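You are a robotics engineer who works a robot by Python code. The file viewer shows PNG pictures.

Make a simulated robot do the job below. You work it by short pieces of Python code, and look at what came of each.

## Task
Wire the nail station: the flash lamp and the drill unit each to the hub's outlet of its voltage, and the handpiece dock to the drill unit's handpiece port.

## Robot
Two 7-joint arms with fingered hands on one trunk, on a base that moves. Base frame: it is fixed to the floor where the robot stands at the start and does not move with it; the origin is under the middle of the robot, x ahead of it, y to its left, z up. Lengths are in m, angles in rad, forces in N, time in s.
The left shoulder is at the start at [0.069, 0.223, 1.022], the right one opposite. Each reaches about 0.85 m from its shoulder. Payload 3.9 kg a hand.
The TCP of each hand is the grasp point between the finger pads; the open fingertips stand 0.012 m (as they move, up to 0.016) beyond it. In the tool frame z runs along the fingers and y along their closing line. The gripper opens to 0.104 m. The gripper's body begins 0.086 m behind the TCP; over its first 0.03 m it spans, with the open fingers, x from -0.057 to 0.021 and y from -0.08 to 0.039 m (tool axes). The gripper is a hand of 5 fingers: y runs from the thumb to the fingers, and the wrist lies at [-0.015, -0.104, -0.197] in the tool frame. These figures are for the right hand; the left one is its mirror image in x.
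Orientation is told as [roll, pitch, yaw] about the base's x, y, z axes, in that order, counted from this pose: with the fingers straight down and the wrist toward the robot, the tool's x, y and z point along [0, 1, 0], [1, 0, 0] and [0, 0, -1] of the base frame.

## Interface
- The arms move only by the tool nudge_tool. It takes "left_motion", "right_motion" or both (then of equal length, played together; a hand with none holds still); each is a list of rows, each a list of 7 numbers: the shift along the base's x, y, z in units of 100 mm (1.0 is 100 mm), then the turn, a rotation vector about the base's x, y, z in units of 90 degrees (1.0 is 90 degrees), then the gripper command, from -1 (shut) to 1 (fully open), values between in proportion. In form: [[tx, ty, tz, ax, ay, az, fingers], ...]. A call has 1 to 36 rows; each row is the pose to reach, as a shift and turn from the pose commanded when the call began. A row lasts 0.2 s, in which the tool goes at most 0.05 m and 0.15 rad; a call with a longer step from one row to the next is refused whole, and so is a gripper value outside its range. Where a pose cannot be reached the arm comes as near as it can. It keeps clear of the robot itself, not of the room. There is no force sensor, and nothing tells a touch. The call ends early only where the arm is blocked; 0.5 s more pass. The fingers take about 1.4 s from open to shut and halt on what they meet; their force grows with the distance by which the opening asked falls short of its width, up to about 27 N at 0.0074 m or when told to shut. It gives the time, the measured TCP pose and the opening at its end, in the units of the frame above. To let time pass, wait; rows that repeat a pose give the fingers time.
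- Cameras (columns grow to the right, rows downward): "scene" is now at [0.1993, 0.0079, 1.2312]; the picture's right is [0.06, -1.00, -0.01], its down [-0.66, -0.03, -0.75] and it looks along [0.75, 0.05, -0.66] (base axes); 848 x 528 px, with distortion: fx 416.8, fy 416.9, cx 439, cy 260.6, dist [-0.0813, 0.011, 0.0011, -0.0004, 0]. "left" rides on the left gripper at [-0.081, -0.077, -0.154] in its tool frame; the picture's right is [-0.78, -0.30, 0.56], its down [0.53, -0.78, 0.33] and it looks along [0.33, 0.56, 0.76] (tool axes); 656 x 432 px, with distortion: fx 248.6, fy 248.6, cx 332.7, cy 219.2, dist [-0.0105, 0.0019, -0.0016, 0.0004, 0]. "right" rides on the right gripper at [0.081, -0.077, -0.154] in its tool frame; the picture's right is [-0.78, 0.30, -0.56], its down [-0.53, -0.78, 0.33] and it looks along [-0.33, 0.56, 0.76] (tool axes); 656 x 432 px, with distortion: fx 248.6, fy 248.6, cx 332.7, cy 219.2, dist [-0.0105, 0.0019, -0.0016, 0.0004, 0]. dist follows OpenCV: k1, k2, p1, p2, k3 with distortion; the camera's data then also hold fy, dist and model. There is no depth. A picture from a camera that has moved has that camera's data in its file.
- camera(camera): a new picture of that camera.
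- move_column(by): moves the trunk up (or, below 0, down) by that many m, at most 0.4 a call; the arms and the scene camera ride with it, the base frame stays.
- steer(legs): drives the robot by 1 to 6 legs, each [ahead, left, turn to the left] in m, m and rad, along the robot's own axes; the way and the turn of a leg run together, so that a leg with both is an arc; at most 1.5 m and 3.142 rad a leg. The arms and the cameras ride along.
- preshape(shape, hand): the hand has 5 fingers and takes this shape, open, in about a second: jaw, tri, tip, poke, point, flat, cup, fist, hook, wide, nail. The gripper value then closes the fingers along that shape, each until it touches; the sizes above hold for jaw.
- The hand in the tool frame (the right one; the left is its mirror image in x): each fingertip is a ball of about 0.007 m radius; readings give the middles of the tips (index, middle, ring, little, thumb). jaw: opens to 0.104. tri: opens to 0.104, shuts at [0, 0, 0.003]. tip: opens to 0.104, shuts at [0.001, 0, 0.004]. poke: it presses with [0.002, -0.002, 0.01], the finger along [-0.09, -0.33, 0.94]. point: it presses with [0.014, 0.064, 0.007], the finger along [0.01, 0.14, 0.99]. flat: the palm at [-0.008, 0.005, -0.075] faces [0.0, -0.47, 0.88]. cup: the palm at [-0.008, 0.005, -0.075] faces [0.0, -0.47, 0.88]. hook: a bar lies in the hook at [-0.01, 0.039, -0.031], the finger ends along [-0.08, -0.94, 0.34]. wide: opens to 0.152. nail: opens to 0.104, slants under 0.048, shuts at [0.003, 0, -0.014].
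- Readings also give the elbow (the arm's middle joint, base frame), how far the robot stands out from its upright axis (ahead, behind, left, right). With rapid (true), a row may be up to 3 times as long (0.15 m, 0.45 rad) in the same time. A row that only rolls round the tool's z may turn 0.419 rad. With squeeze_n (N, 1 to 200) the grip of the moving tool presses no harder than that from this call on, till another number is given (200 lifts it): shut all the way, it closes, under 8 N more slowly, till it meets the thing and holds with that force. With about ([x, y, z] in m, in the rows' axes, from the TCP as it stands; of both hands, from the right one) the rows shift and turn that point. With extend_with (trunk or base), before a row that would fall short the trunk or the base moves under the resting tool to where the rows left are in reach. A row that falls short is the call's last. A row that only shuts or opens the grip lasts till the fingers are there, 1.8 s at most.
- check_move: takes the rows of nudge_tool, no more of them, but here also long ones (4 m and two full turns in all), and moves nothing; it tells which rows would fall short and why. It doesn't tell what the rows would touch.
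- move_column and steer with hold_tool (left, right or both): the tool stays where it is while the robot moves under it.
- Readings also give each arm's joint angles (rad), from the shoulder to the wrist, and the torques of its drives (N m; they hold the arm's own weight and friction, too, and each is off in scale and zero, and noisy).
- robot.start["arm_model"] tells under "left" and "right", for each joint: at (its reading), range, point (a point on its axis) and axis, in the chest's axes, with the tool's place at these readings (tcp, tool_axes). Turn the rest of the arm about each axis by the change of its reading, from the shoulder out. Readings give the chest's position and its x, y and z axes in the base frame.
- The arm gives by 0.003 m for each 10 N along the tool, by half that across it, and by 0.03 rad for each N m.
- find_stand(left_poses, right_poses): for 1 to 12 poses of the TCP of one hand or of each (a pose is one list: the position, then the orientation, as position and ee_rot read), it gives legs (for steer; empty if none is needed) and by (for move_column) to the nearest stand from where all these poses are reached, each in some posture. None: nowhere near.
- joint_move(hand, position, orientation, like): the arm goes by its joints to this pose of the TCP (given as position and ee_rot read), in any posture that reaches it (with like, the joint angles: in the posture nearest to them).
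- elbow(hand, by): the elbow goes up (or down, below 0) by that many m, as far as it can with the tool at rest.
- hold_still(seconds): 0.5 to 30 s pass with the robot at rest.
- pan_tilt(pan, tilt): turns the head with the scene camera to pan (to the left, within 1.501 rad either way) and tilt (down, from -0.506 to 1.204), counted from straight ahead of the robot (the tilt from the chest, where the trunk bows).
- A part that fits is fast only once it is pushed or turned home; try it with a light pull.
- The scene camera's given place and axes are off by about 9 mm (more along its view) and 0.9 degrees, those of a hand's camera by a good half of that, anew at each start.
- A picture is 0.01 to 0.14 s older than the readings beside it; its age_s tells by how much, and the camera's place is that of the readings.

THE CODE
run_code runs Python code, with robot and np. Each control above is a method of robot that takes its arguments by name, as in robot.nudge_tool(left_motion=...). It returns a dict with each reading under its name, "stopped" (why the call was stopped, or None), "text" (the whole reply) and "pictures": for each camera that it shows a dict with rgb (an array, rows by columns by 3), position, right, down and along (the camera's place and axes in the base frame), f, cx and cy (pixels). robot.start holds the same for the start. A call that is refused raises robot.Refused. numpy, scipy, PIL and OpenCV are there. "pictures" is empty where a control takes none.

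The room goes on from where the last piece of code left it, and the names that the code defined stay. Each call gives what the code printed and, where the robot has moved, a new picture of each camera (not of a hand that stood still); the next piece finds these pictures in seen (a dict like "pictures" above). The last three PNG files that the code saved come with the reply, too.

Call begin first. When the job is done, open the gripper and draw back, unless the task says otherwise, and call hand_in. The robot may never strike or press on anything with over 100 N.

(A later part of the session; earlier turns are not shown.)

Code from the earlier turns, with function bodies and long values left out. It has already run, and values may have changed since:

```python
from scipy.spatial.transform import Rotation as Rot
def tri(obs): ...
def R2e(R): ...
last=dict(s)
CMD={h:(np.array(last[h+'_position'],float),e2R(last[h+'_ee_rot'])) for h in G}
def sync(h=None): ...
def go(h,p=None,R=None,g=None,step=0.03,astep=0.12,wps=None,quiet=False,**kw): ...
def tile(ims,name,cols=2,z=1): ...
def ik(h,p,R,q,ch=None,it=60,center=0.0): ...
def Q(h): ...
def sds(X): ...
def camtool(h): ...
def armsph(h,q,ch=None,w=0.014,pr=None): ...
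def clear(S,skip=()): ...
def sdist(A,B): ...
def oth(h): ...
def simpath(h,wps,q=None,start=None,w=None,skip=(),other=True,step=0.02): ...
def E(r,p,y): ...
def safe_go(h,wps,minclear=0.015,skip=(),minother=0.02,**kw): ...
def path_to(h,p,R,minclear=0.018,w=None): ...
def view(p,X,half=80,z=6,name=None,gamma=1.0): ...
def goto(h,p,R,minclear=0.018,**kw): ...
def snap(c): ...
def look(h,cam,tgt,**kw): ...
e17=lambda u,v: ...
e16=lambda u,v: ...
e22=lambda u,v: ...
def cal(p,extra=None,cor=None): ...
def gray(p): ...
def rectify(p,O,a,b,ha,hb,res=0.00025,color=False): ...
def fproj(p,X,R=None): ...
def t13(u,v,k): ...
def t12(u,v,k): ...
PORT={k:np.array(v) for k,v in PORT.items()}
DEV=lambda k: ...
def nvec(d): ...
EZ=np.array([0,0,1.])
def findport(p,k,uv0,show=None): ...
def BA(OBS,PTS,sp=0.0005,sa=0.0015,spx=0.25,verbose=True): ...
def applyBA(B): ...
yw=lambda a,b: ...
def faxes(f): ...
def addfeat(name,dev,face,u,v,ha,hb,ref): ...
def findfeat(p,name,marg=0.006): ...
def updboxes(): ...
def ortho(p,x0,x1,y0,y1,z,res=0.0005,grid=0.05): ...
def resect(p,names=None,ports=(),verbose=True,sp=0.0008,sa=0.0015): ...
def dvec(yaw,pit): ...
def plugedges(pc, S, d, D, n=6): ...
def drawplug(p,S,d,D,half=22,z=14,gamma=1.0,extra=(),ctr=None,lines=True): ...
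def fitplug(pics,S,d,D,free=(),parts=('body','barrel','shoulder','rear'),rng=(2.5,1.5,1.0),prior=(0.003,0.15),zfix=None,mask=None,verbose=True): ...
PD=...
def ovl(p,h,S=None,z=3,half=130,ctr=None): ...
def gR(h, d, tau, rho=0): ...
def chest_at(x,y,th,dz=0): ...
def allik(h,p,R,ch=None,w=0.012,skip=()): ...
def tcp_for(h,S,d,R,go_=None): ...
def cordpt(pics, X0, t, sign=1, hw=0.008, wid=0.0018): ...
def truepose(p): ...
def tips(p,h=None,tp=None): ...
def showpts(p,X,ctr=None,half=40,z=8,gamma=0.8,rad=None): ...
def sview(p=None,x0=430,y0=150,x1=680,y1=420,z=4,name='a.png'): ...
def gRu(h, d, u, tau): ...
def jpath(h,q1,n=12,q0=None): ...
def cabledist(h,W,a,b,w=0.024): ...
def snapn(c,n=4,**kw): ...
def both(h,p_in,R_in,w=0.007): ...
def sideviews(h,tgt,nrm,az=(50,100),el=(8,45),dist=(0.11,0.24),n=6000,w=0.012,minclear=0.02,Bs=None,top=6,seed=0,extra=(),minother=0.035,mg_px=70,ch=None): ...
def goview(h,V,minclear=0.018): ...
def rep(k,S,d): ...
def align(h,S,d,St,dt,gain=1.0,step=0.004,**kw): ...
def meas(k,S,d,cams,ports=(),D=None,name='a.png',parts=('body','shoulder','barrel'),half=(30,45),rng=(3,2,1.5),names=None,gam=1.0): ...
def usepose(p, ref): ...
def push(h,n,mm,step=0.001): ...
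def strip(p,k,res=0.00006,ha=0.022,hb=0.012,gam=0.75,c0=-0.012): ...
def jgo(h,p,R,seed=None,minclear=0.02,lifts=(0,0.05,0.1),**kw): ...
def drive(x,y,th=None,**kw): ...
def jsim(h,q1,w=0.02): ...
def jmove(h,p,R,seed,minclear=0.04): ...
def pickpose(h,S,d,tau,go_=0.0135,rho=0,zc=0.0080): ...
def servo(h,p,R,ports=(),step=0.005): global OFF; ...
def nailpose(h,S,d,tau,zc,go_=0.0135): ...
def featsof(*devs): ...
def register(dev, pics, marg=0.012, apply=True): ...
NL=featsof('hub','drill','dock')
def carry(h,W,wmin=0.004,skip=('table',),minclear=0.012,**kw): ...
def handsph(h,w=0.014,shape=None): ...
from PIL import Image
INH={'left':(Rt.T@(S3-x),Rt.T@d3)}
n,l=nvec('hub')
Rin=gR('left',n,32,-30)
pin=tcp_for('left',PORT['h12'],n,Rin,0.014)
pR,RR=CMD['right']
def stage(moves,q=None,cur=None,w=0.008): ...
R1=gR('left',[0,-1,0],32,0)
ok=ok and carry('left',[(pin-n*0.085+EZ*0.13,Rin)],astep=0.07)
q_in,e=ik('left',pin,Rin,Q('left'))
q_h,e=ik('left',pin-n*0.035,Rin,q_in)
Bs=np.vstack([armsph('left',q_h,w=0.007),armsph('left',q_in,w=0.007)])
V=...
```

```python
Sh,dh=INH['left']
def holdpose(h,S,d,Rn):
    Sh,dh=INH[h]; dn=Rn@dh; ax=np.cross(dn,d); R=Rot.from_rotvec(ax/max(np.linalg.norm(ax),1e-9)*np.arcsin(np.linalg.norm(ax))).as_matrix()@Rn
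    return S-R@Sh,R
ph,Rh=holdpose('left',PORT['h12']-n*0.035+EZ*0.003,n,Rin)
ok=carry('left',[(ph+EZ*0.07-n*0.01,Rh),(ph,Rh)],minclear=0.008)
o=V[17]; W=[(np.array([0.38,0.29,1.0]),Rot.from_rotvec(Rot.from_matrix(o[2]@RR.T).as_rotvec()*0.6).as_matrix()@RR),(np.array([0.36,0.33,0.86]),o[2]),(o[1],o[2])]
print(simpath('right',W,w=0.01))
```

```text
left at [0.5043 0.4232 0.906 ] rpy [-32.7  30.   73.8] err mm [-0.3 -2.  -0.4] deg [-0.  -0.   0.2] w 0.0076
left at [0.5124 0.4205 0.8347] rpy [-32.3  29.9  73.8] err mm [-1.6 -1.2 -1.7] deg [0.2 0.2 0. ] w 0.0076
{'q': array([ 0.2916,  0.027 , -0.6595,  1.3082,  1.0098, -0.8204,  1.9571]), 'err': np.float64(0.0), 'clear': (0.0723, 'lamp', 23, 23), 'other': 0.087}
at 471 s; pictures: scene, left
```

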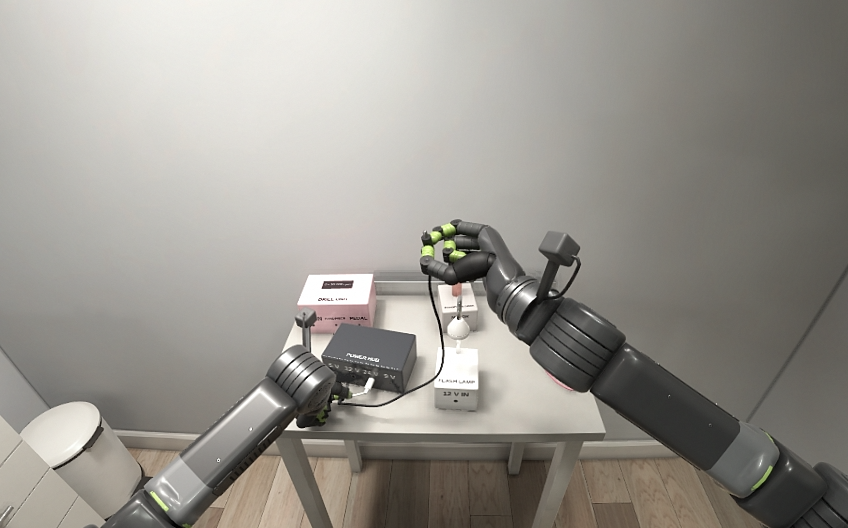

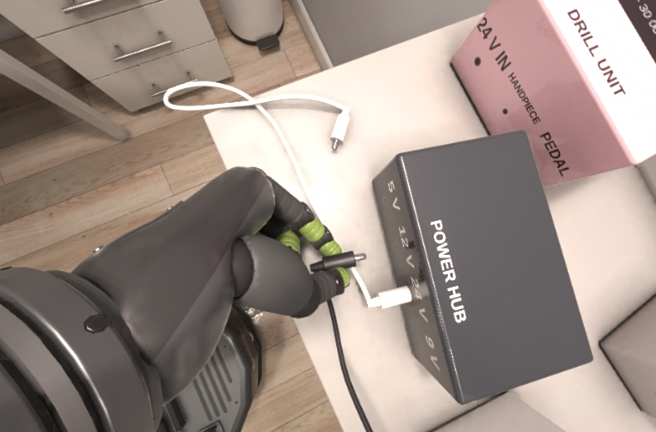

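```python
W[0]=(np.array([0.37,0.29,1.03]),W[0][1])
ok=carry('right',W,step=0.015,astep=0.08)
a=resect(snapn('left'),names=NL); x,Rt=truepose(a); S=x+Rt@Sh; d=Rt@dh
S,d,P=meas('h12',S,d,('left','right'),names=NL,half=(40,40))
```

```text
right at [0.3676 0.2892 1.0286] rpy [ 89.8  47.2 -19.6] err mm [-2.4 -0.8 -1.4] deg [-0.1 -0.  -0. ] w 0.0072
right at [0.3597 0.3322 0.8605] rpy [120.2  81.2  11.5] err mm [-0.3  2.2  0.5] deg [-0.1 -0.3 -0.3] w 0.0072
right at [0.366  0.4085 0.8101] rpy [120.3  81.4  11.7] err mm [-2.1  1.2  1.5] deg [-0.2 -0.2 -0.2] w 0.0072
resect 147 left 11 max px 0.17 Td24 [ 0.7  0.  -1.3] [0.15 0.13 0.04]
resect 148 left 11 max px 0.18 Td24 [ 0.7 -0.  -1.1] [0.14 0.13 0.03]
resect 149 right 2 max px 0.07 Th5 [-1.1 -0.6 -0.6] [ 0.04 -0.11  0.04]
plug S [0.5266 0.4152 0.8354] yaw/pitch [-24.2  -0.6] {} n [35, 33] med 0.5
tip: along -27.5 left -2.20 up 5.23 | shoulder: along -37.00 left -1.53 up 5.34 | yaw -4.0 pitch -0.6
at 479 s; pictures: scene, right, a.png
```

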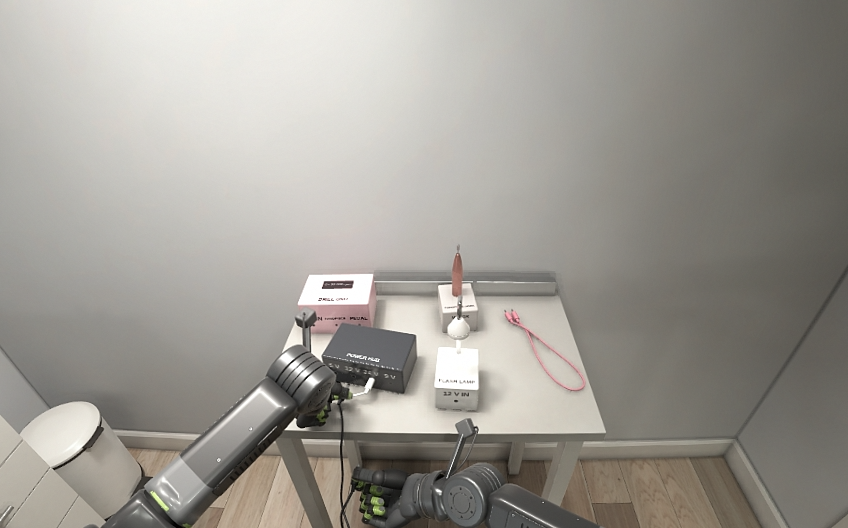

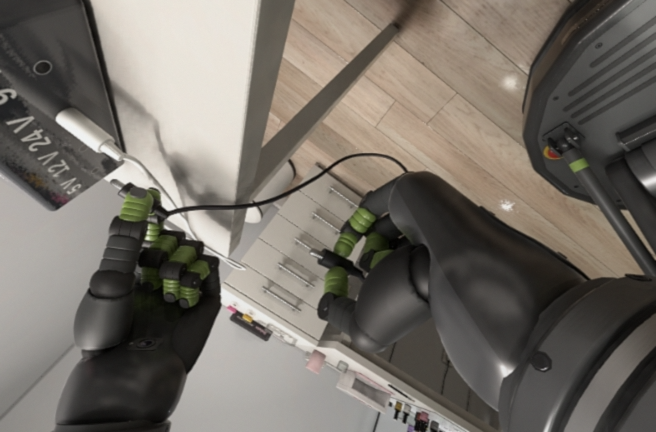

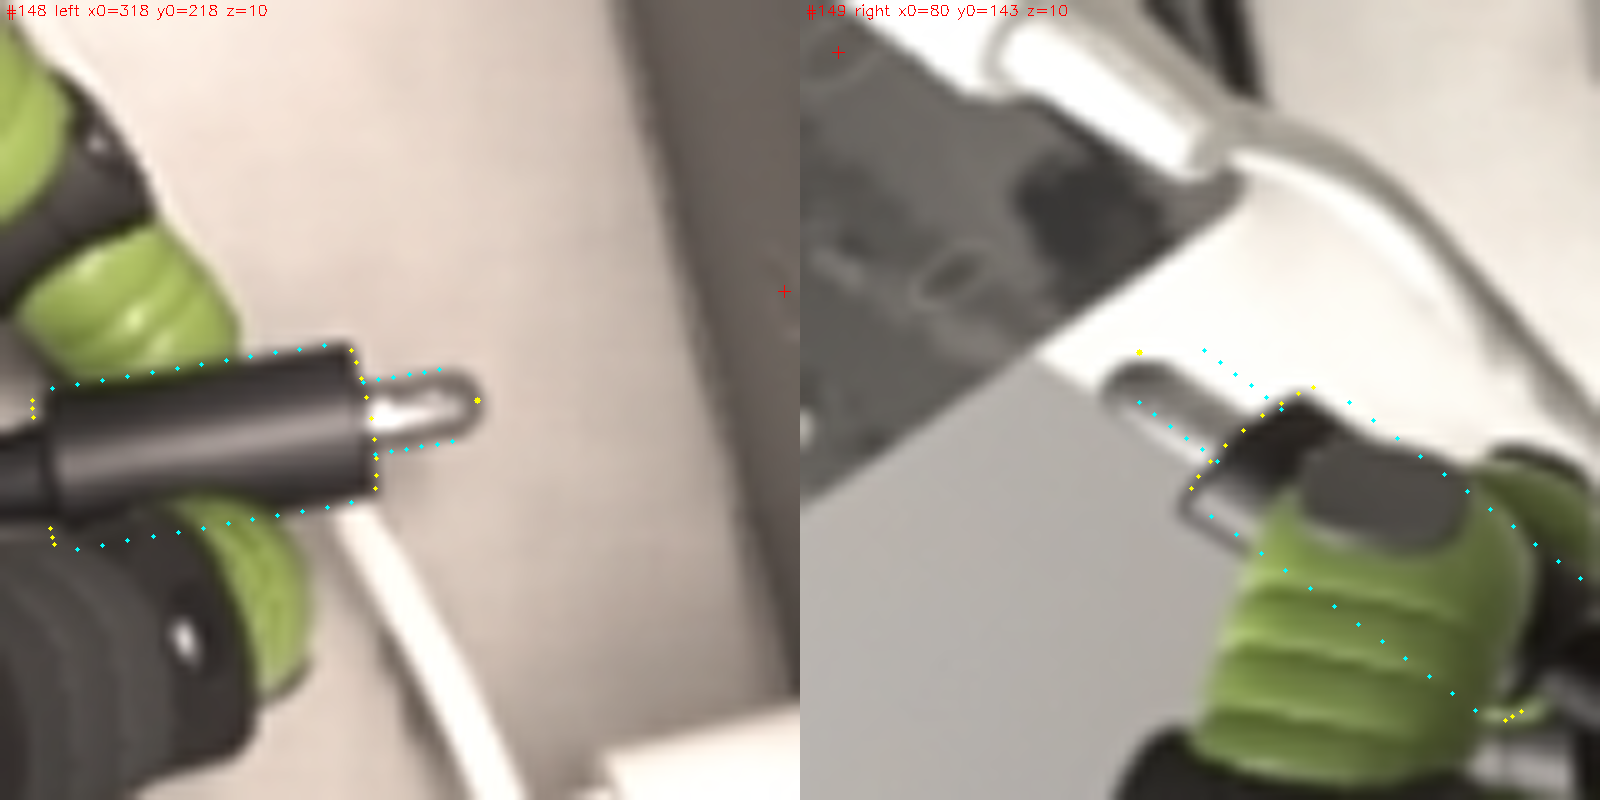

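```python
T,r1=tri([(cal(P[0]),np.array([366.05,257.55])),(cal(P[1]),np.array([110.75,180.25]))])
S_,r2=tri([(cal(P[0]),np.array([354.05,259.35])),(cal(P[1]),np.array([123.35,187.75]))])
print(r1,r2,np.linalg.norm(T-S_)); d=(T-S_)/np.linalg.norm(T-S_); S=S_; rep('h12',S,d)
print(P[1]['res'])
```

```text
[array([-0.2, -0. ]), array([-0.3, -0.1])] [array([0.1, 0. ]), array([0.1, 0.1])] 0.00892157388724184
tip: along -27.1 left -2.08 up 7.79 | shoulder: along -36.47 left -1.43 up 6.74 | yaw -3.9 pitch 6.3
{'Th5': array([-0.0712, -0.0637]), 'Th12': array([0.0449, 0.0443])}
at 479 s; pictures: none, as the robot has not moved
```

```python
def meas2(k,S,d,cams,sideports=(),D=None,name='a.png',half=(30,30),rng=(2,1.5,1),names=None,gam=1.0,tmin=-0.004,P=None,prior=(0.003,0.15),full=None):
    D=D or (PD['big'] if k in('lamp','h12','h24','d24') else PD['small'])
    P=P or [resect(snapn(c),names=names,ports=sideports if c!=cams[0] else ()) for c in cams]
    mk=lambda p,e: e[0]!='body' or e[3]>tmin or (p['cam']==cams[0] and (full is None or full(e)))
    S,d,_=fitplug(P,S,d,D,parts=('body','shoulder','barrel','tip'),rng=rng,mask=mk,prior=prior); rep(k,S,d)
    tile([drawplug(p,S,d,D,hf,int(round(390/hf)),extra=[PORT[k]],ctr=S+d*0.004,gamma=gam) for p,hf in zip(P,half)],name,len(P)); return S,d,P
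resect(P[1],names=NL,ports=('h9','h5')); print(P[1]['res'])
S,d,P=meas2('h12',S,d,('left','right'),P=P,full=lambda e:e[2]@l>0)
x,Rt=truepose(P[0]); print(Rt.T@(S-x),Rt.T@d, INH)
```

```text
resect 149 right 3 max px 0.05 Th5 [-1.6 -0.6 -0.1] [ 0.04 -0.11  0.06]
{'Th5': array([-0.0508, -0.0409]), 'Th12': array([ 0.0192, -0.0074]), 'h9': array([0.004, 0.023])}
plug S [0.5268 0.4153 0.8369] yaw/pitch [-23.7   3.7] {} n [36, 25] med 0.37
tip: along -27.4 left -2.00 up 7.49 | shoulder: along -36.90 left -1.41 up 6.87 | yaw -3.6 pitch 3.7
[-0.0129 -0.0018  0.0098] [-0.8295 -0.1465  0.539 ] {'left': (array([-0.0117,  0.0005,  0.0116]), array([-0.8226, -0.057 ,  0.5657]))}
at 479 s; pictures: a.png
```

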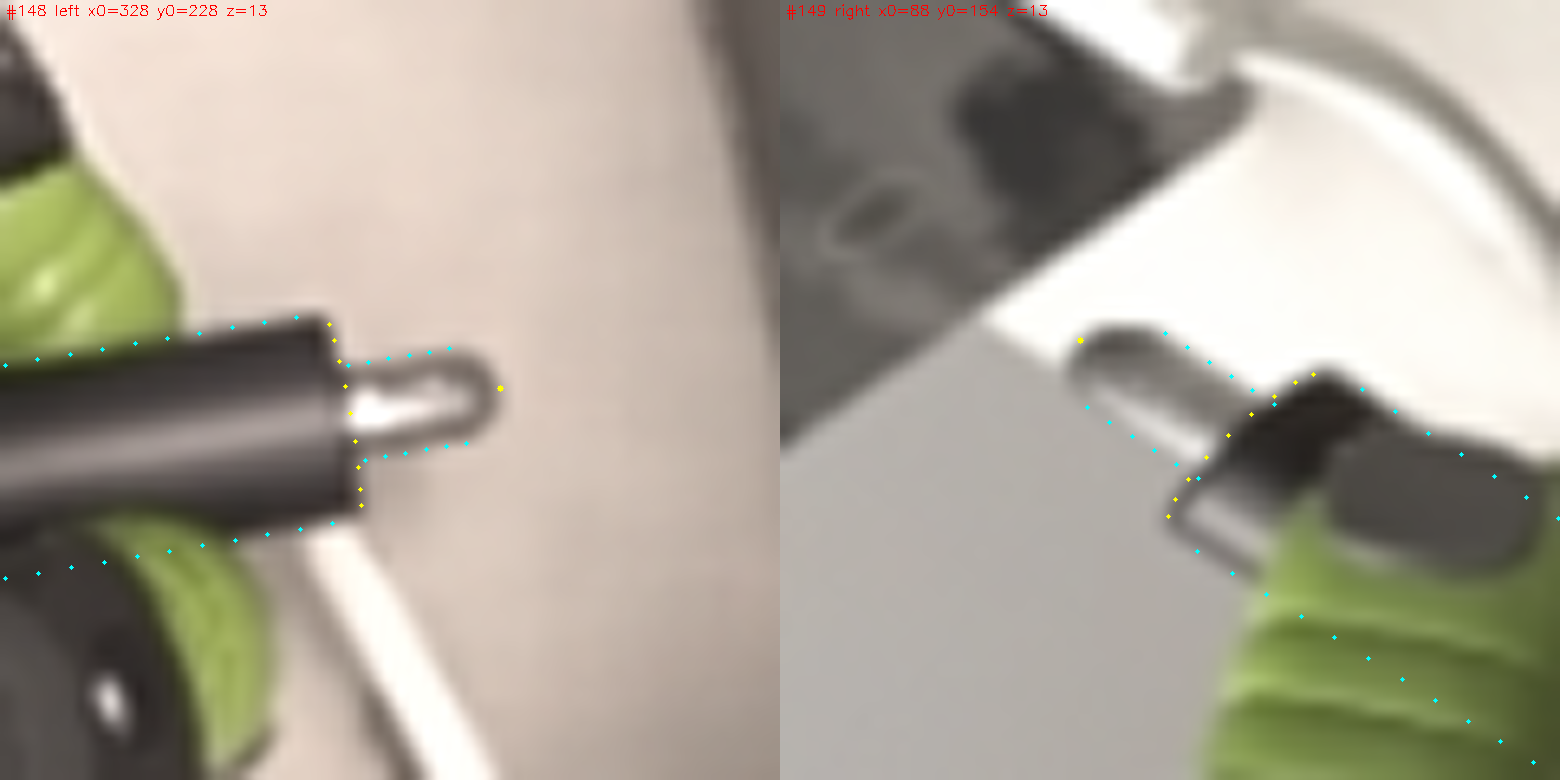

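```python
dd=dvec(-23.7,4.4)
S,d=align('left',S,dd,PORT['h12']-n*0.030,n)
go('left',CMD['left'][0]+n*0.0135,step=0.004); S=S+n*0.0135
carry('right',[(CMD['right'][0]+EZ*0.02+n*0.012,CMD['right'][1])])
S,d,P=meas2('h12',S,d,('left','right'),sideports=('h9','h5'),names=NL,full=lambda e:e[2]@l>0,rng=(2.5,1.5,1),gam=0.7); print(P[1]['res'])
```

```text
STOPPED stopped in row 24 (left hand): the arm was blocked; the commanded pose is now the measured one
OFF [-0.0133  0.0067  0.0235] [ 0.2797  0.5783 -0.1655] t: 484.6
left_position: [0.5178, 0.4193, 0.8405]
left_ee_rot: [-1.399, 0.432, 1.111]
left_grip_width: 0.0055
left_shape: tip
left_fingertips: [[-0.0023, 0.0113, 0.0048], [0.009, -0.0014, -0.059], [0.0251, -0.0044, -0.0645], [0.0363, -0.0059, -0.0743], [-0.0001, -0.0115, 0.0033]]
left_joint angles: [0.119, 0.051, -0.258, 1.492, -0.766, -0.63, 2.773]
left_joint torques: [4.54, -1.48, -0.65, 0.08, 0.
left at [0.5265 0.4182 0.8426] rpy [-79.9  24.6  64.3] err mm [-4.   3.6  2.1] deg [0.2 0.2 0.6] w 0.0054
NOT MOVED {'q': array([ 0.577 ,  0.229 , -1.1189,  1.3158,  1.262 , -0.5511,  2.2119]), 'err': np.float64(0.0), 'clear': (0.068, 'lamp', 23, 1), 'other': -0.001} every row is in reach
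right fingertips at the last pose, as now bent (base frame): [[0.38, 0.391, 0.819], [0.354, 0.356, 0.828], [0.335, 0.355, 0.827], [0.323, 0.354, 0.826], [0.374, 0.389, 0.841]]
resect 150 left 10 max px 0.07 Th12 [-0.3 -0.  -0.1] [0.09 0.13 0.03]
resect 151 right 3 max px 0.05 Th12 [-0.4  0.  -0.6] [-0.01 -0.11  0.01]
plug S [0.5476 0.4103 0.8293] yaw/pitch [-21.2   9.5] {} n [13, 9] med 0.47
tip: along -6.3 left 0.97 up 0.84 | shoulder: along -15.68 left 1.13 up -0.73 | yaw -1.0 pitch 9.5
{'Th5': array([-0.0452, -0.0343]), 'Th12': array([0.0052, 0.0514]), 'h9': array([ 0.0183, -0.0146])}
at 486 s; pictures: scene, left, a.png
```

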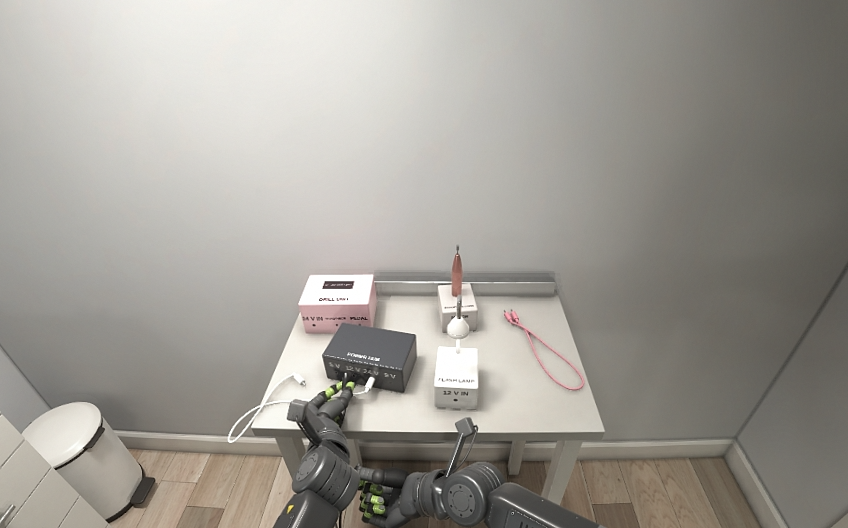

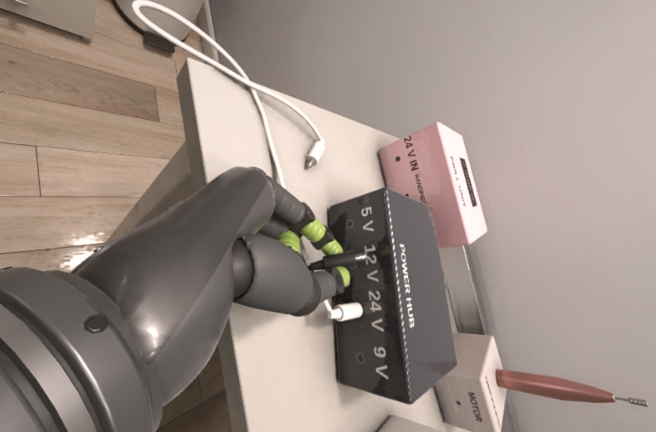

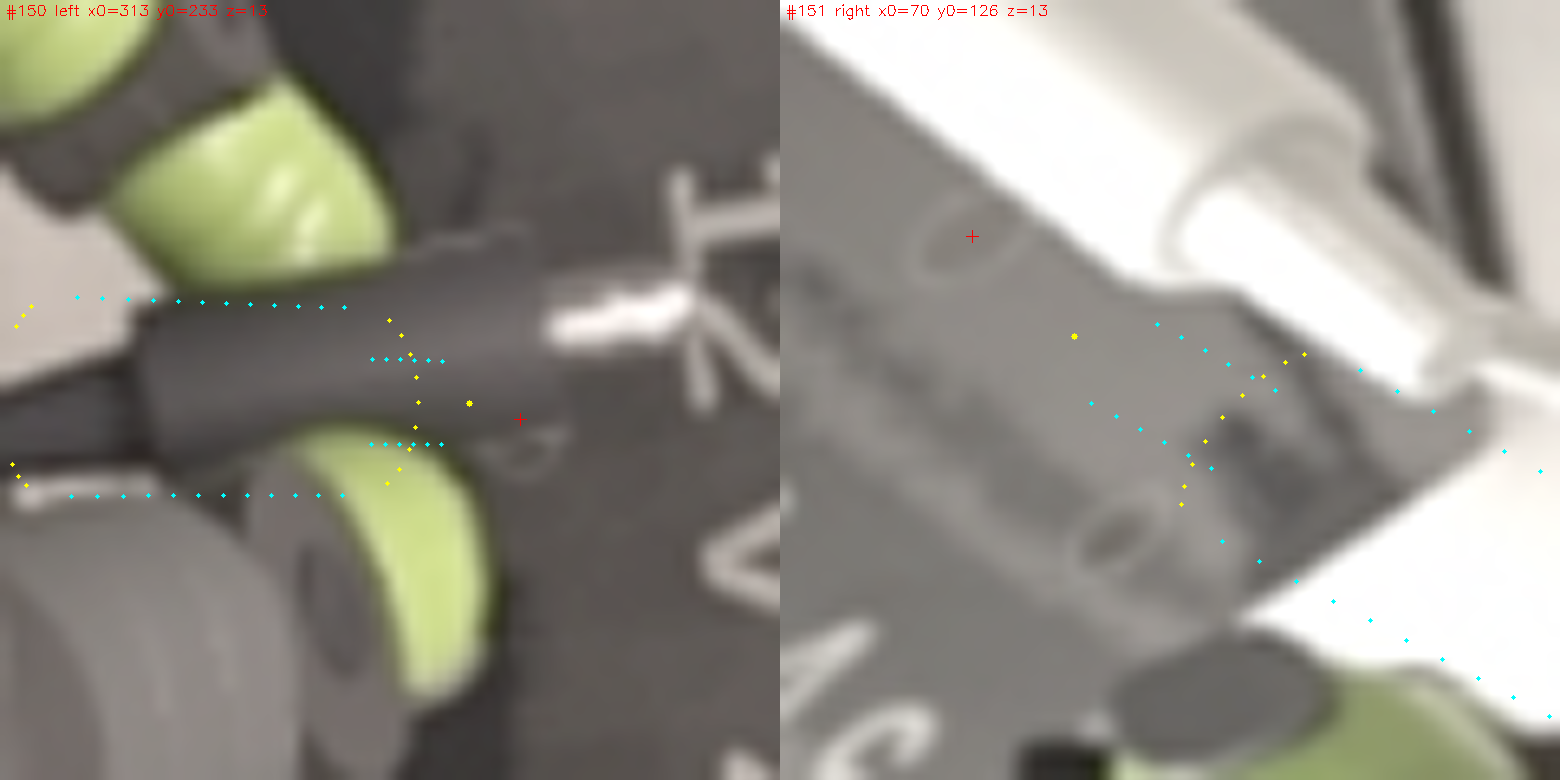

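```python
print(dd)
print(last['text'][:900])
SL=armsph('left',Q('left'),w=0.007); SR=armsph('right',Q('right'),w=0.007)
print(clear(SL), sdist(SL,SR))
Dm=np.linalg.norm(SL[:,None,:3]-SR[None,:,:3],axis=2)-SL[:,None,3]-SR[None,:,3]; i,j=np.unravel_index(Dm.argmin(),Dm.shape); print(i,j,SL[i],SR[j])
Image.fromarray(P[1]['rgb']).resize((1312,864),Image.LANCZOS).save('a.png')
```

```text
[-0.0423 -0.3044 -0.9516]
t: 485.8
left_position: [0.5265, 0.4182, 0.8426]
left_ee_rot: [-1.394, 0.43, 1.123]
left_grip_width: 0.0054
left_shape: tip
left_fingertips: [[-0.0023, 0.0113, 0.0048], [0.009, -0.0014, -0.059], [0.0251, -0.0044, -0.0645], [0.0361, -0.0059, -0.0724], [-0.0001, -0.0115, 0.0033]]
left_joint angles: [0.155, 0.031, -0.25, 1.45, -0.77, -0.632, 2.763]
left_joint torques: [5.49, -1.52, -0.81, -0.95, 1.27, 0.2, 0.22]
left_elbow: [0.0339, 0.5388, 0.9179]
right_position: [0.3646, 0.4082, 0.8117]
right_ee_rot: [2.092, 1.419, 0.199]
right_grip_width: 0.0072
right_shape: nail
right_fingertips: [[0.0039, 0.01, -0.0131], [-0.0077, -0.0038, -0.0537], [-0.0254, -0.006, -0.061], [-0.0369, -0.0066, -0.0662], [0.0012, -0.013, -0.0155]]
right_joint angles: [0.559, 0.243, -1.169, 1.325, 1.244, -0.49, 2.227]
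right_joint torques: [11.68, -2.59, 4.34, 3.99, 0.32, 0.68, 0.01]
right_elbow: [0.0682, 0.0148, 0.9689]
(-0.004, 'table', 21) 0.004872373165263852
1 11 [0.3612 0.4283 0.885  0.04  ] [0.3568 0.3889 0.8463 0.0105]
at 486 s; pictures: a.png
```

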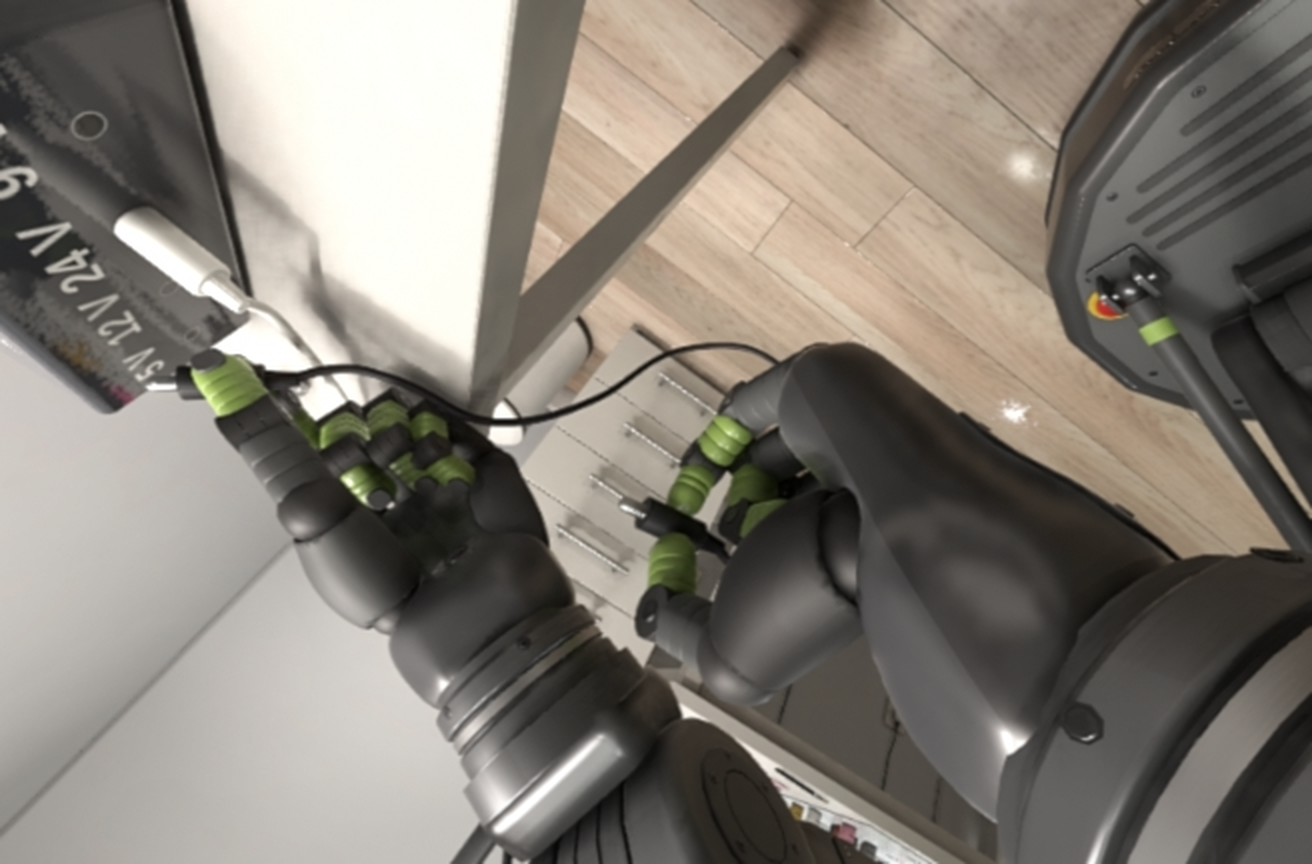

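```python
def dv(y,p=0): return dvec(np.radians(y),np.radians(p))
def align(h,S,d,St,dt,gain=1.0,step=0.004,maxang=10,maxd=0.03,minclear=0.0015,**kw):
    ax=np.cross(d,dt); ang=np.arctan2(np.linalg.norm(ax),d@dt)
    assert np.degrees(ang)<maxang and np.linalg.norm(St-S)<maxd, (np.degrees(ang),St-S)
    Rd=Rot.from_rotvec(ax/max(np.linalg.norm(ax),1e-9)*ang*gain).as_matrix(); p,R=St+Rd@(CMD[h][0]-S),Rd@CMD[h][1]
    r=simpath(h,[(p,R)],w=0.008); assert r['clear'][0]>minclear and r['other']>0.015 and r['err']<0.003, r
    rr=go(h,p,R,step=step,astep=0.04,**kw); assert not rr['stopped']; return St.copy(),Rd@d
sync('left'); p0,R0_=CMD['left']
r=go('left',p0+EZ*0.025-n*0.008,step=0.006); assert not r['stopped']
W=[(ph+EZ*0.03,Rh)]; print(simpath('left',W,w=0.008))
ok=carry('left',W+[(ph-EZ*0.003,Rh)],minclear=0.008,astep=0.06)
a=resect(snapn('left'),names=NL); x,Rt=truepose(a); Sh,dh=np.array([-0.0129,-0.0018,0.0098]),np.array([-0.8295,-0.1465,0.539]); S=x+Rt@Sh; d=Rt@dh
carry('right',[(CMD['right'][0]+EZ*0.02+n*0.012,CMD['right'][1])])
S,d,P=meas2('h12',S,d,('left','right'),sideports=('h9','h5'),names=NL,full=lambda e:e[2]@l>0,rng=(2.5,1.5,1),gam=0.7); print(P[1]['res'])
```

```text
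OFF [ 0.0059 -0.002  -0.0069] [-0.0255 -0.0472  0.0037] t: 487.3
left_position: [0.5249, 0.419, 0.8607]
left_ee_rot: [-1.453, 0.432, 1.102]
left_grip_width: 0.0054
left_shape: tip
left_fingertips: [[-0.0023, 0.0113, 0.0048], [0.009, -0.0014, -0.059], [0.0251, -0.0044, -0.0645], [0.036, -0.0056, -0.071], [0.0001, -0.0105, 0.003]]
left_joint angles: [0.126, 0.028, -0.236, 1.515, -0.796, -0.613, 2.782]
left_joint torques: [10.36, -1.69, 0.42, 6.82, -0.64,
{'q': array([ 0.4637,  0.094 , -0.2086,  1.546 , -0.029 , -1.5371,  1.9297]), 'err': np.float64(0.0), 'clear': (0.0164, 'table', 21, 0), 'other': 0.032}
left at [0.5142 0.4224 0.867 ] rpy [-32.5  29.9  73.3] err mm [0.2 0.7 0.6] deg [ 0.1  0.1 -0.3] w 0.0054
left at [0.5132 0.4233 0.8337] rpy [-32.5  29.9  73.5] err mm [-0.8  1.6  0.3] deg [ 0.1  0.1 -0.2] w 0.0054
resect 152 left 10 max px 0.13 Td24 [ 0.2 -0.7 -1.5] [ 0.01  0.03 -0.1 ]
right at [0.3789 0.4048 0.8298] rpy [120.   81.5  11.6] err mm [-0.4  1.6  1.2] deg [-0.2 -0.1 -0. ] w 0.0072
resect 153 left 10 max px 0.14 Td24 [ 0.2 -0.7 -1.8] [ 0.01  0.03 -0.09]
resect 154 right 5 max px 0.05 h9 [-1.3 -0.1 -0.6] [ 0.05 -0.11  0.01]
plug S [0.5292 0.4171 0.8337] yaw/pitch [-22.8   5.1] {} n [36, 25] med 0.43
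tip: along -25.8 left 0.75 up 4.45 | shoulder: along -35.23 left 1.18 up 3.61 | yaw -2.6 pitch 5.1
{'Th5': array([-0.0341, -0.0299]), 'Th12': array([ 0.0173, -0.0272]), 'Th24': array([-0.0314,  0.043 ]), 'Th9': array([0.0199, 0.0467]), 'h9': array([ 0.002 , -0.0512])}
at 494 s; pictures: scene, right, left, a.png
```

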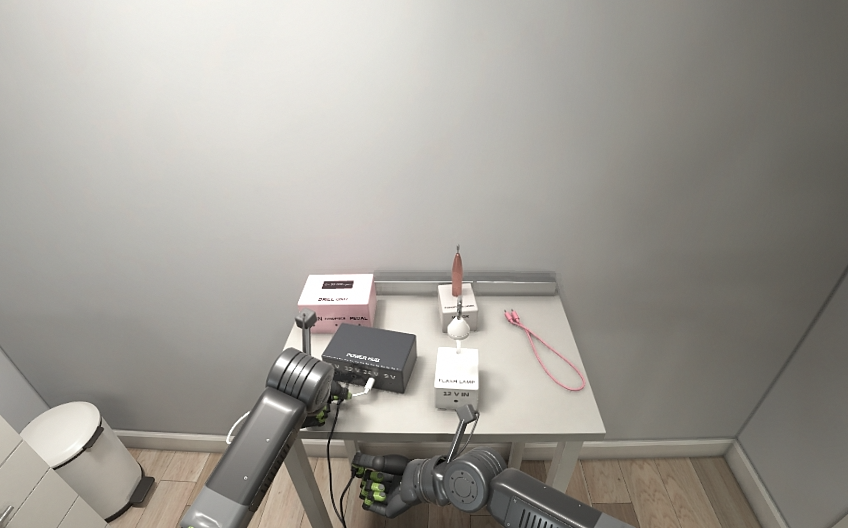

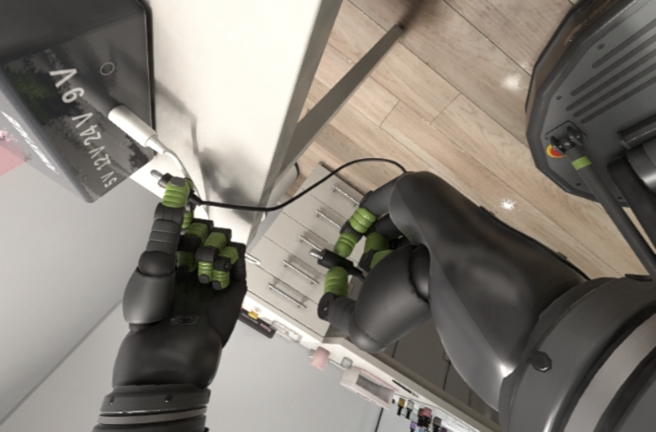

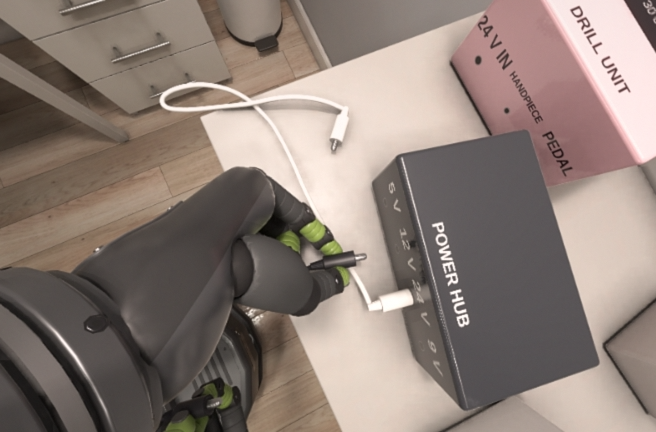

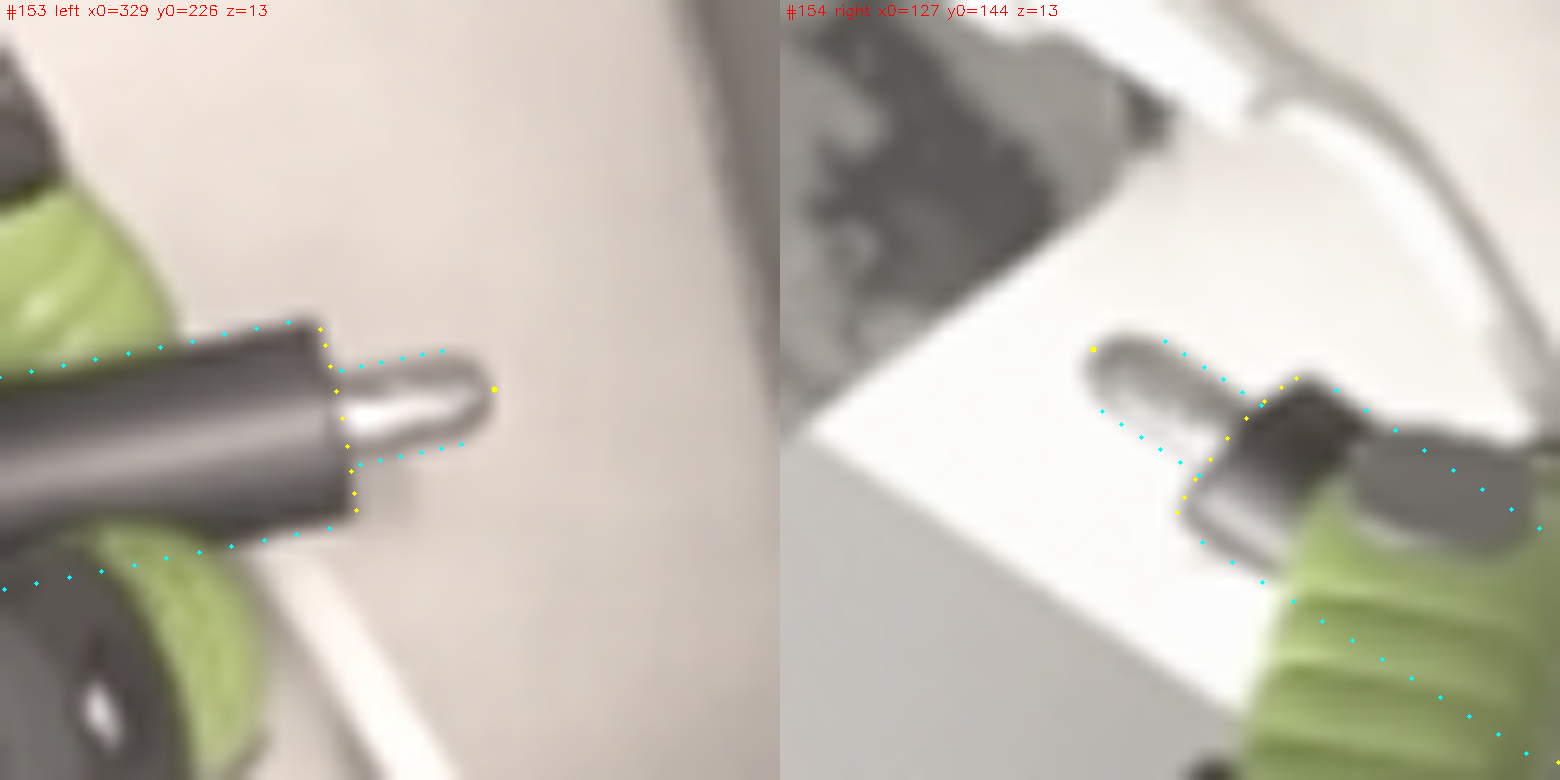

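```python
print(last['left_fingertips'],last['left_grip_width'])
S,d=align('left',S,d,PORT['h12']-n*0.030,n)
S,d=align('left',S,d,PORT['h12']-n*0.0165,n)
S,d,P=meas2('h12',S,d,('left','right'),sideports=('h9','h5'),names=NL,full=lambda e:e[2]@l>0,rng=(2.5,1.5,1),gam=0.7); print(P[1]['res'])
```

```text
[[-0.0023, 0.0113, 0.0048], [0.009, -0.0014, -0.059], [0.0251, -0.0044, -0.0645], [0.036, -0.0056, -0.071], [0.0001, -0.0105, 0.003]] 0.0054
left at [0.5171 0.4188 0.8319] rpy [-26.7  29.2  79.2] err mm [-1.2  0.7  0.7] deg [0.2 0.  0. ] w 0.0054
left at [0.5303 0.4137 0.8313] rpy [-26.7  29.4  79.2] err mm [-0.7  0.2  0.1] deg [ 0.1  0.1 -0. ] w 0.0054
resect 155 left 6 max px 0.17 Td24 [-0.1 -0.3 -2.2] [0.05 0.08 0.02]
resect 156 right 5 max px 0.08 Th9 [-1.4 -0.  -0.6] [ 0.06 -0.09  0.04]
plug S [0.5471 0.4097 0.8295] yaw/pitch [-20.2   0. ] {} n [35, 19] med 0.41
tip: along -6.4 left 0.36 up -0.59 | shoulder: along -15.87 left 0.37 up -0.59 | yaw -0.1 pitch 0.0
{'Th5': array([-0.0557, -0.0252]), 'Th12': array([ 0.05  , -0.0633]), 'Th24': array([-0.0183,  0.027 ]), 'Th9': array([-0.0451,  0.0771]), 'h9': array([ 0.0513, -0.0446])}
at 496 s; pictures: scene, left, a.png
```

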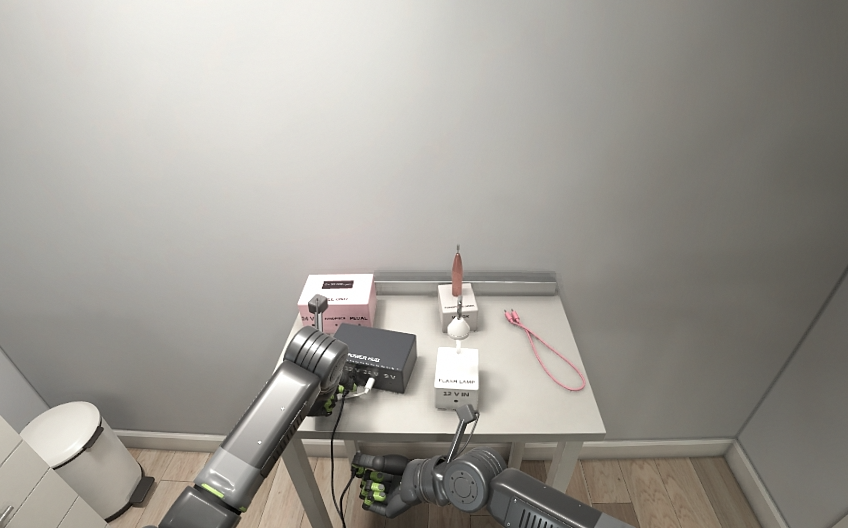

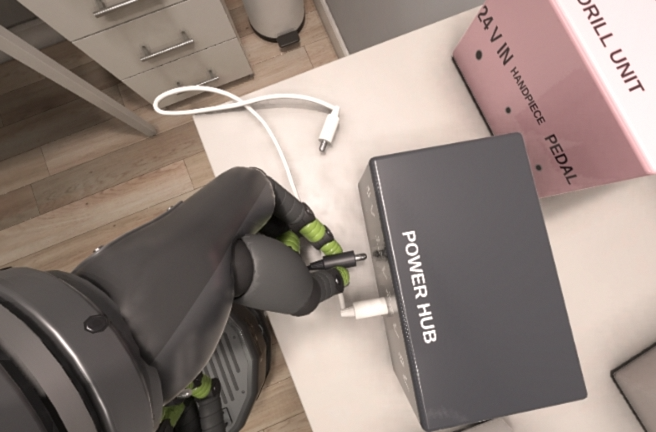

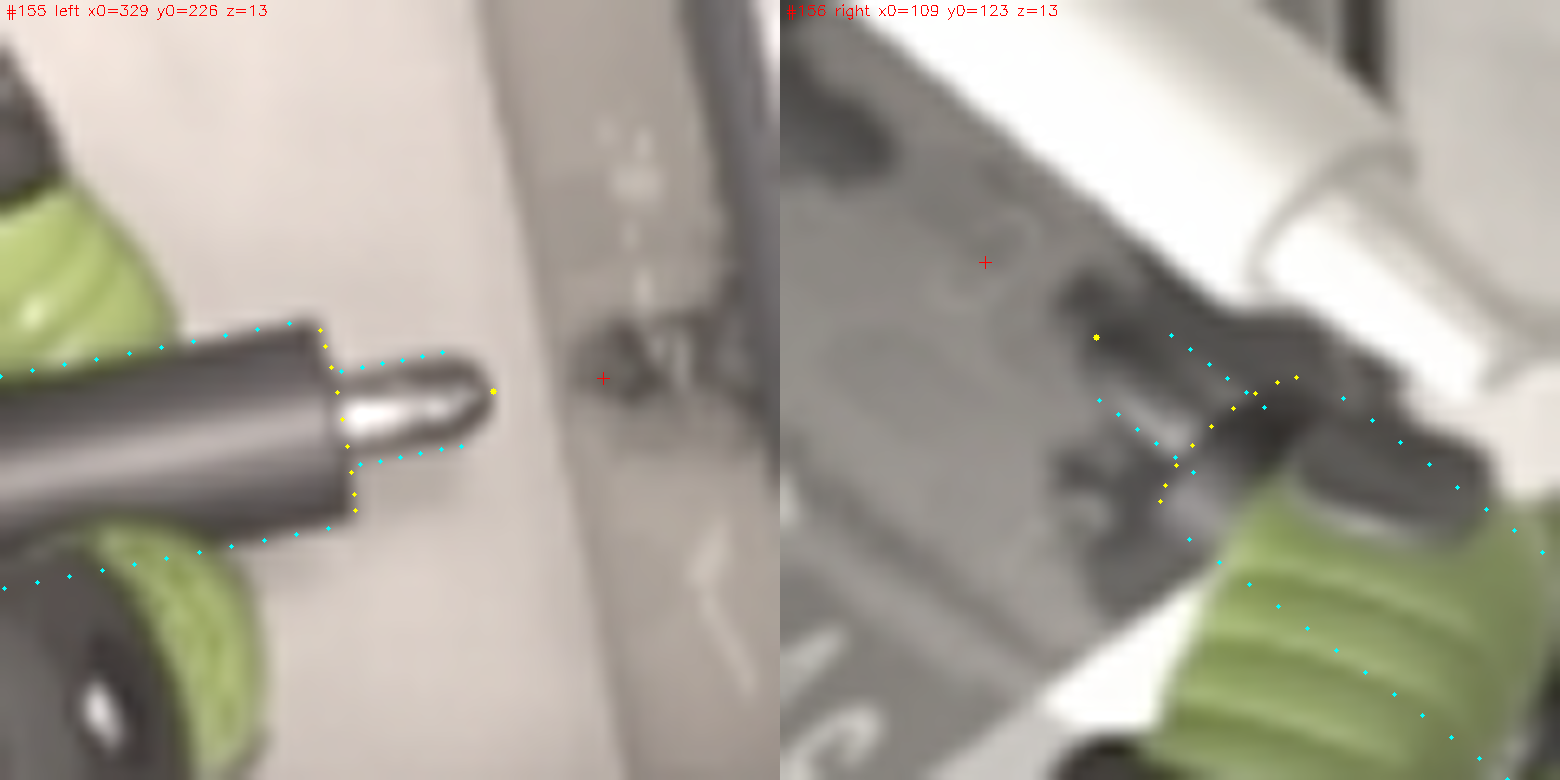

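```python
go('left',CMD['left'][0]+EZ*0.0004-l*0.0003+n*0.004,step=0.002)
push('left',n,3); push('left',n,3)
a=resect(snapn('left'),names=NL); b=resect(snapn('right'),names=NL,ports=('h9',))
tile([strip(a,'h12'),strip(b,'h12')],'a.png',2)
x,Rt=truepose(a); xp,Rp=truepose(P[0]); rep('h12',x+Rt@Rp.T@(S-xp),Rt@Rp.T@d)
```

```text
left at [0.5339 0.4135 0.8307] rpy [-26.7  29.4  79.2] err mm [-0.7  1.7 -0.9] deg [ 0.1  0.1 -0. ] w 0.0054
left at [0.5365 0.4119 0.8312] rpy [-26.7  29.3  79.2] err mm [-0.9  1.1 -0.4] deg [ 0.2  0.  -0. ] w 0.0054
dtau [-0.66 -0.44 -0.28  0.88 -0.11 -0.02  0.12] F~ [-3.4 -0.   1.8] [[-0.0023, 0.0113, 0.0048], [0.0001, -0.0105, 0.003]]
left at [0.5392 0.4112 0.8309] rpy [-26.6  29.4  79.2] err mm [-1.1  1.5 -0.7] deg [ 0.1  0.2 -0.1] w 0.0049
dtau [ 1.89 -0.29  0.25  0.06  0.    0.45 -0.07] F~ [ 4.1 -1.1 -0.2] [[-0.0023, 0.0113, 0.0048], [0.0004, -0.0099, 0.0029]]
resect 157 left 6 max px 0.18 Td24 [ 1.6  0.7 -0.8] [ 0.01  0.04 -0.03]
resect 158 right 4 max px 0.08 Th12 [-1.4 -0.1 -0.6] [ 0.04 -0.08  0.02]
tip: along 2.7 left -0.42 up -0.66 | shoulder: along -6.77 left -0.41 up -0.65 | yaw -0.0 pitch -0.0
at 499 s; pictures: scene, left, a.png
```

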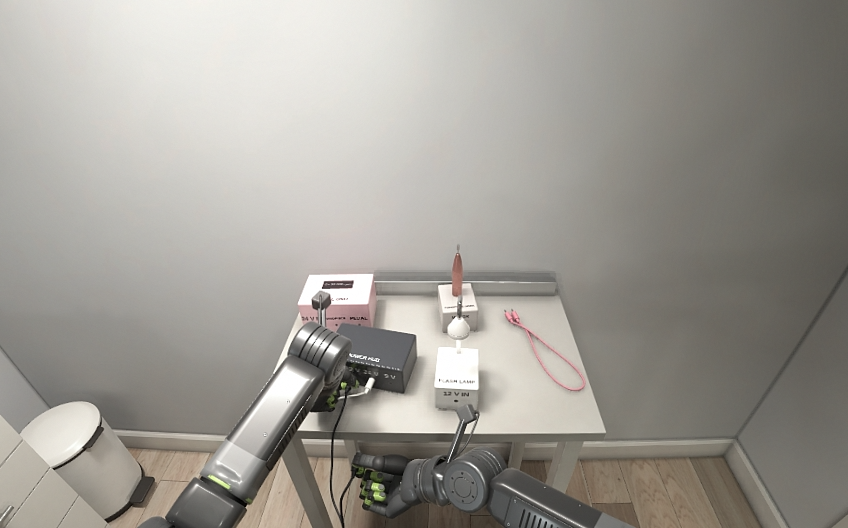

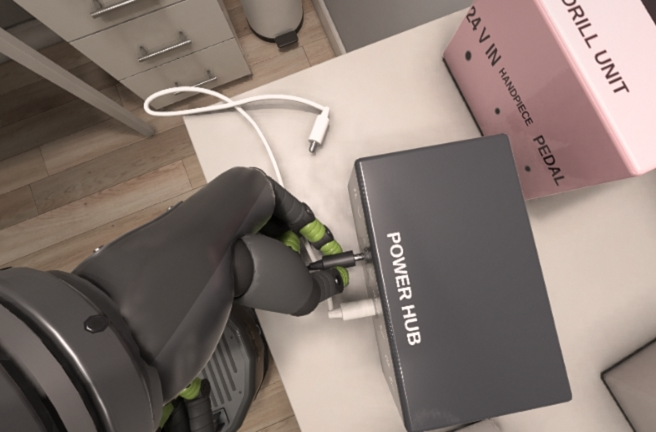

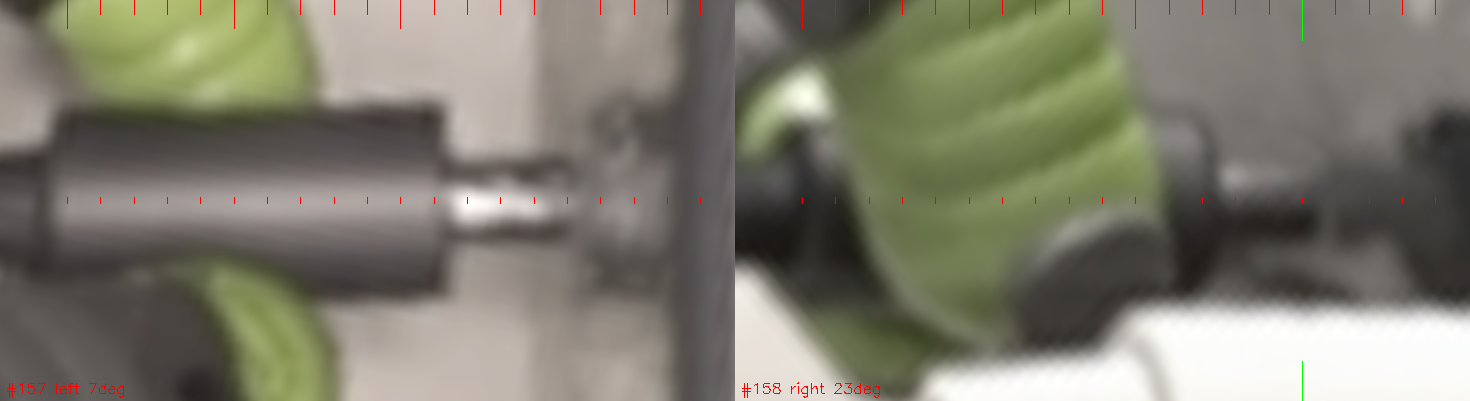

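```python
ims=[]
for mm in (3,3):
    push('left',n,mm)
    a=resect(snapn('left'),names=NL,verbose=False); b=resect(snapn('right'),names=NL,ports=('h9',),verbose=False); ims+=[strip(a,'h12'),strip(b,'h12')]
tile(ims,'a.png',2)
```

```text
left at [0.5419 0.4101 0.8308] rpy [-26.5  29.3  79.2] err mm [-1.2  1.4 -0.8] deg [ 0.2  0.2 -0. ] w 0.0048
dtau [ 0.82  0.15  0.19  0.48 -0.01  0.21  0.11] F~ [0.3 0.1 1.2] [[-0.0023, 0.0113, 0.0048], [0.0004, -0.0099, 0.0029]]
left at [0.5431 0.4096 0.8312] rpy [-26.3  29.2  79.4] err mm [-2.8  1.9 -0.4] deg [ 0.3  0.4 -0. ] w 0.0048
dtau [ 0.74 -0.68  0.03 -0.04 -0.03  0.5   0.05] F~ [ 3.4 -1.6 -1.4] [[-0.0023, 0.0113, 0.0048], [0.0028, -0.0102, 0.003]]
at 501 s; pictures: scene, left, a.png
```

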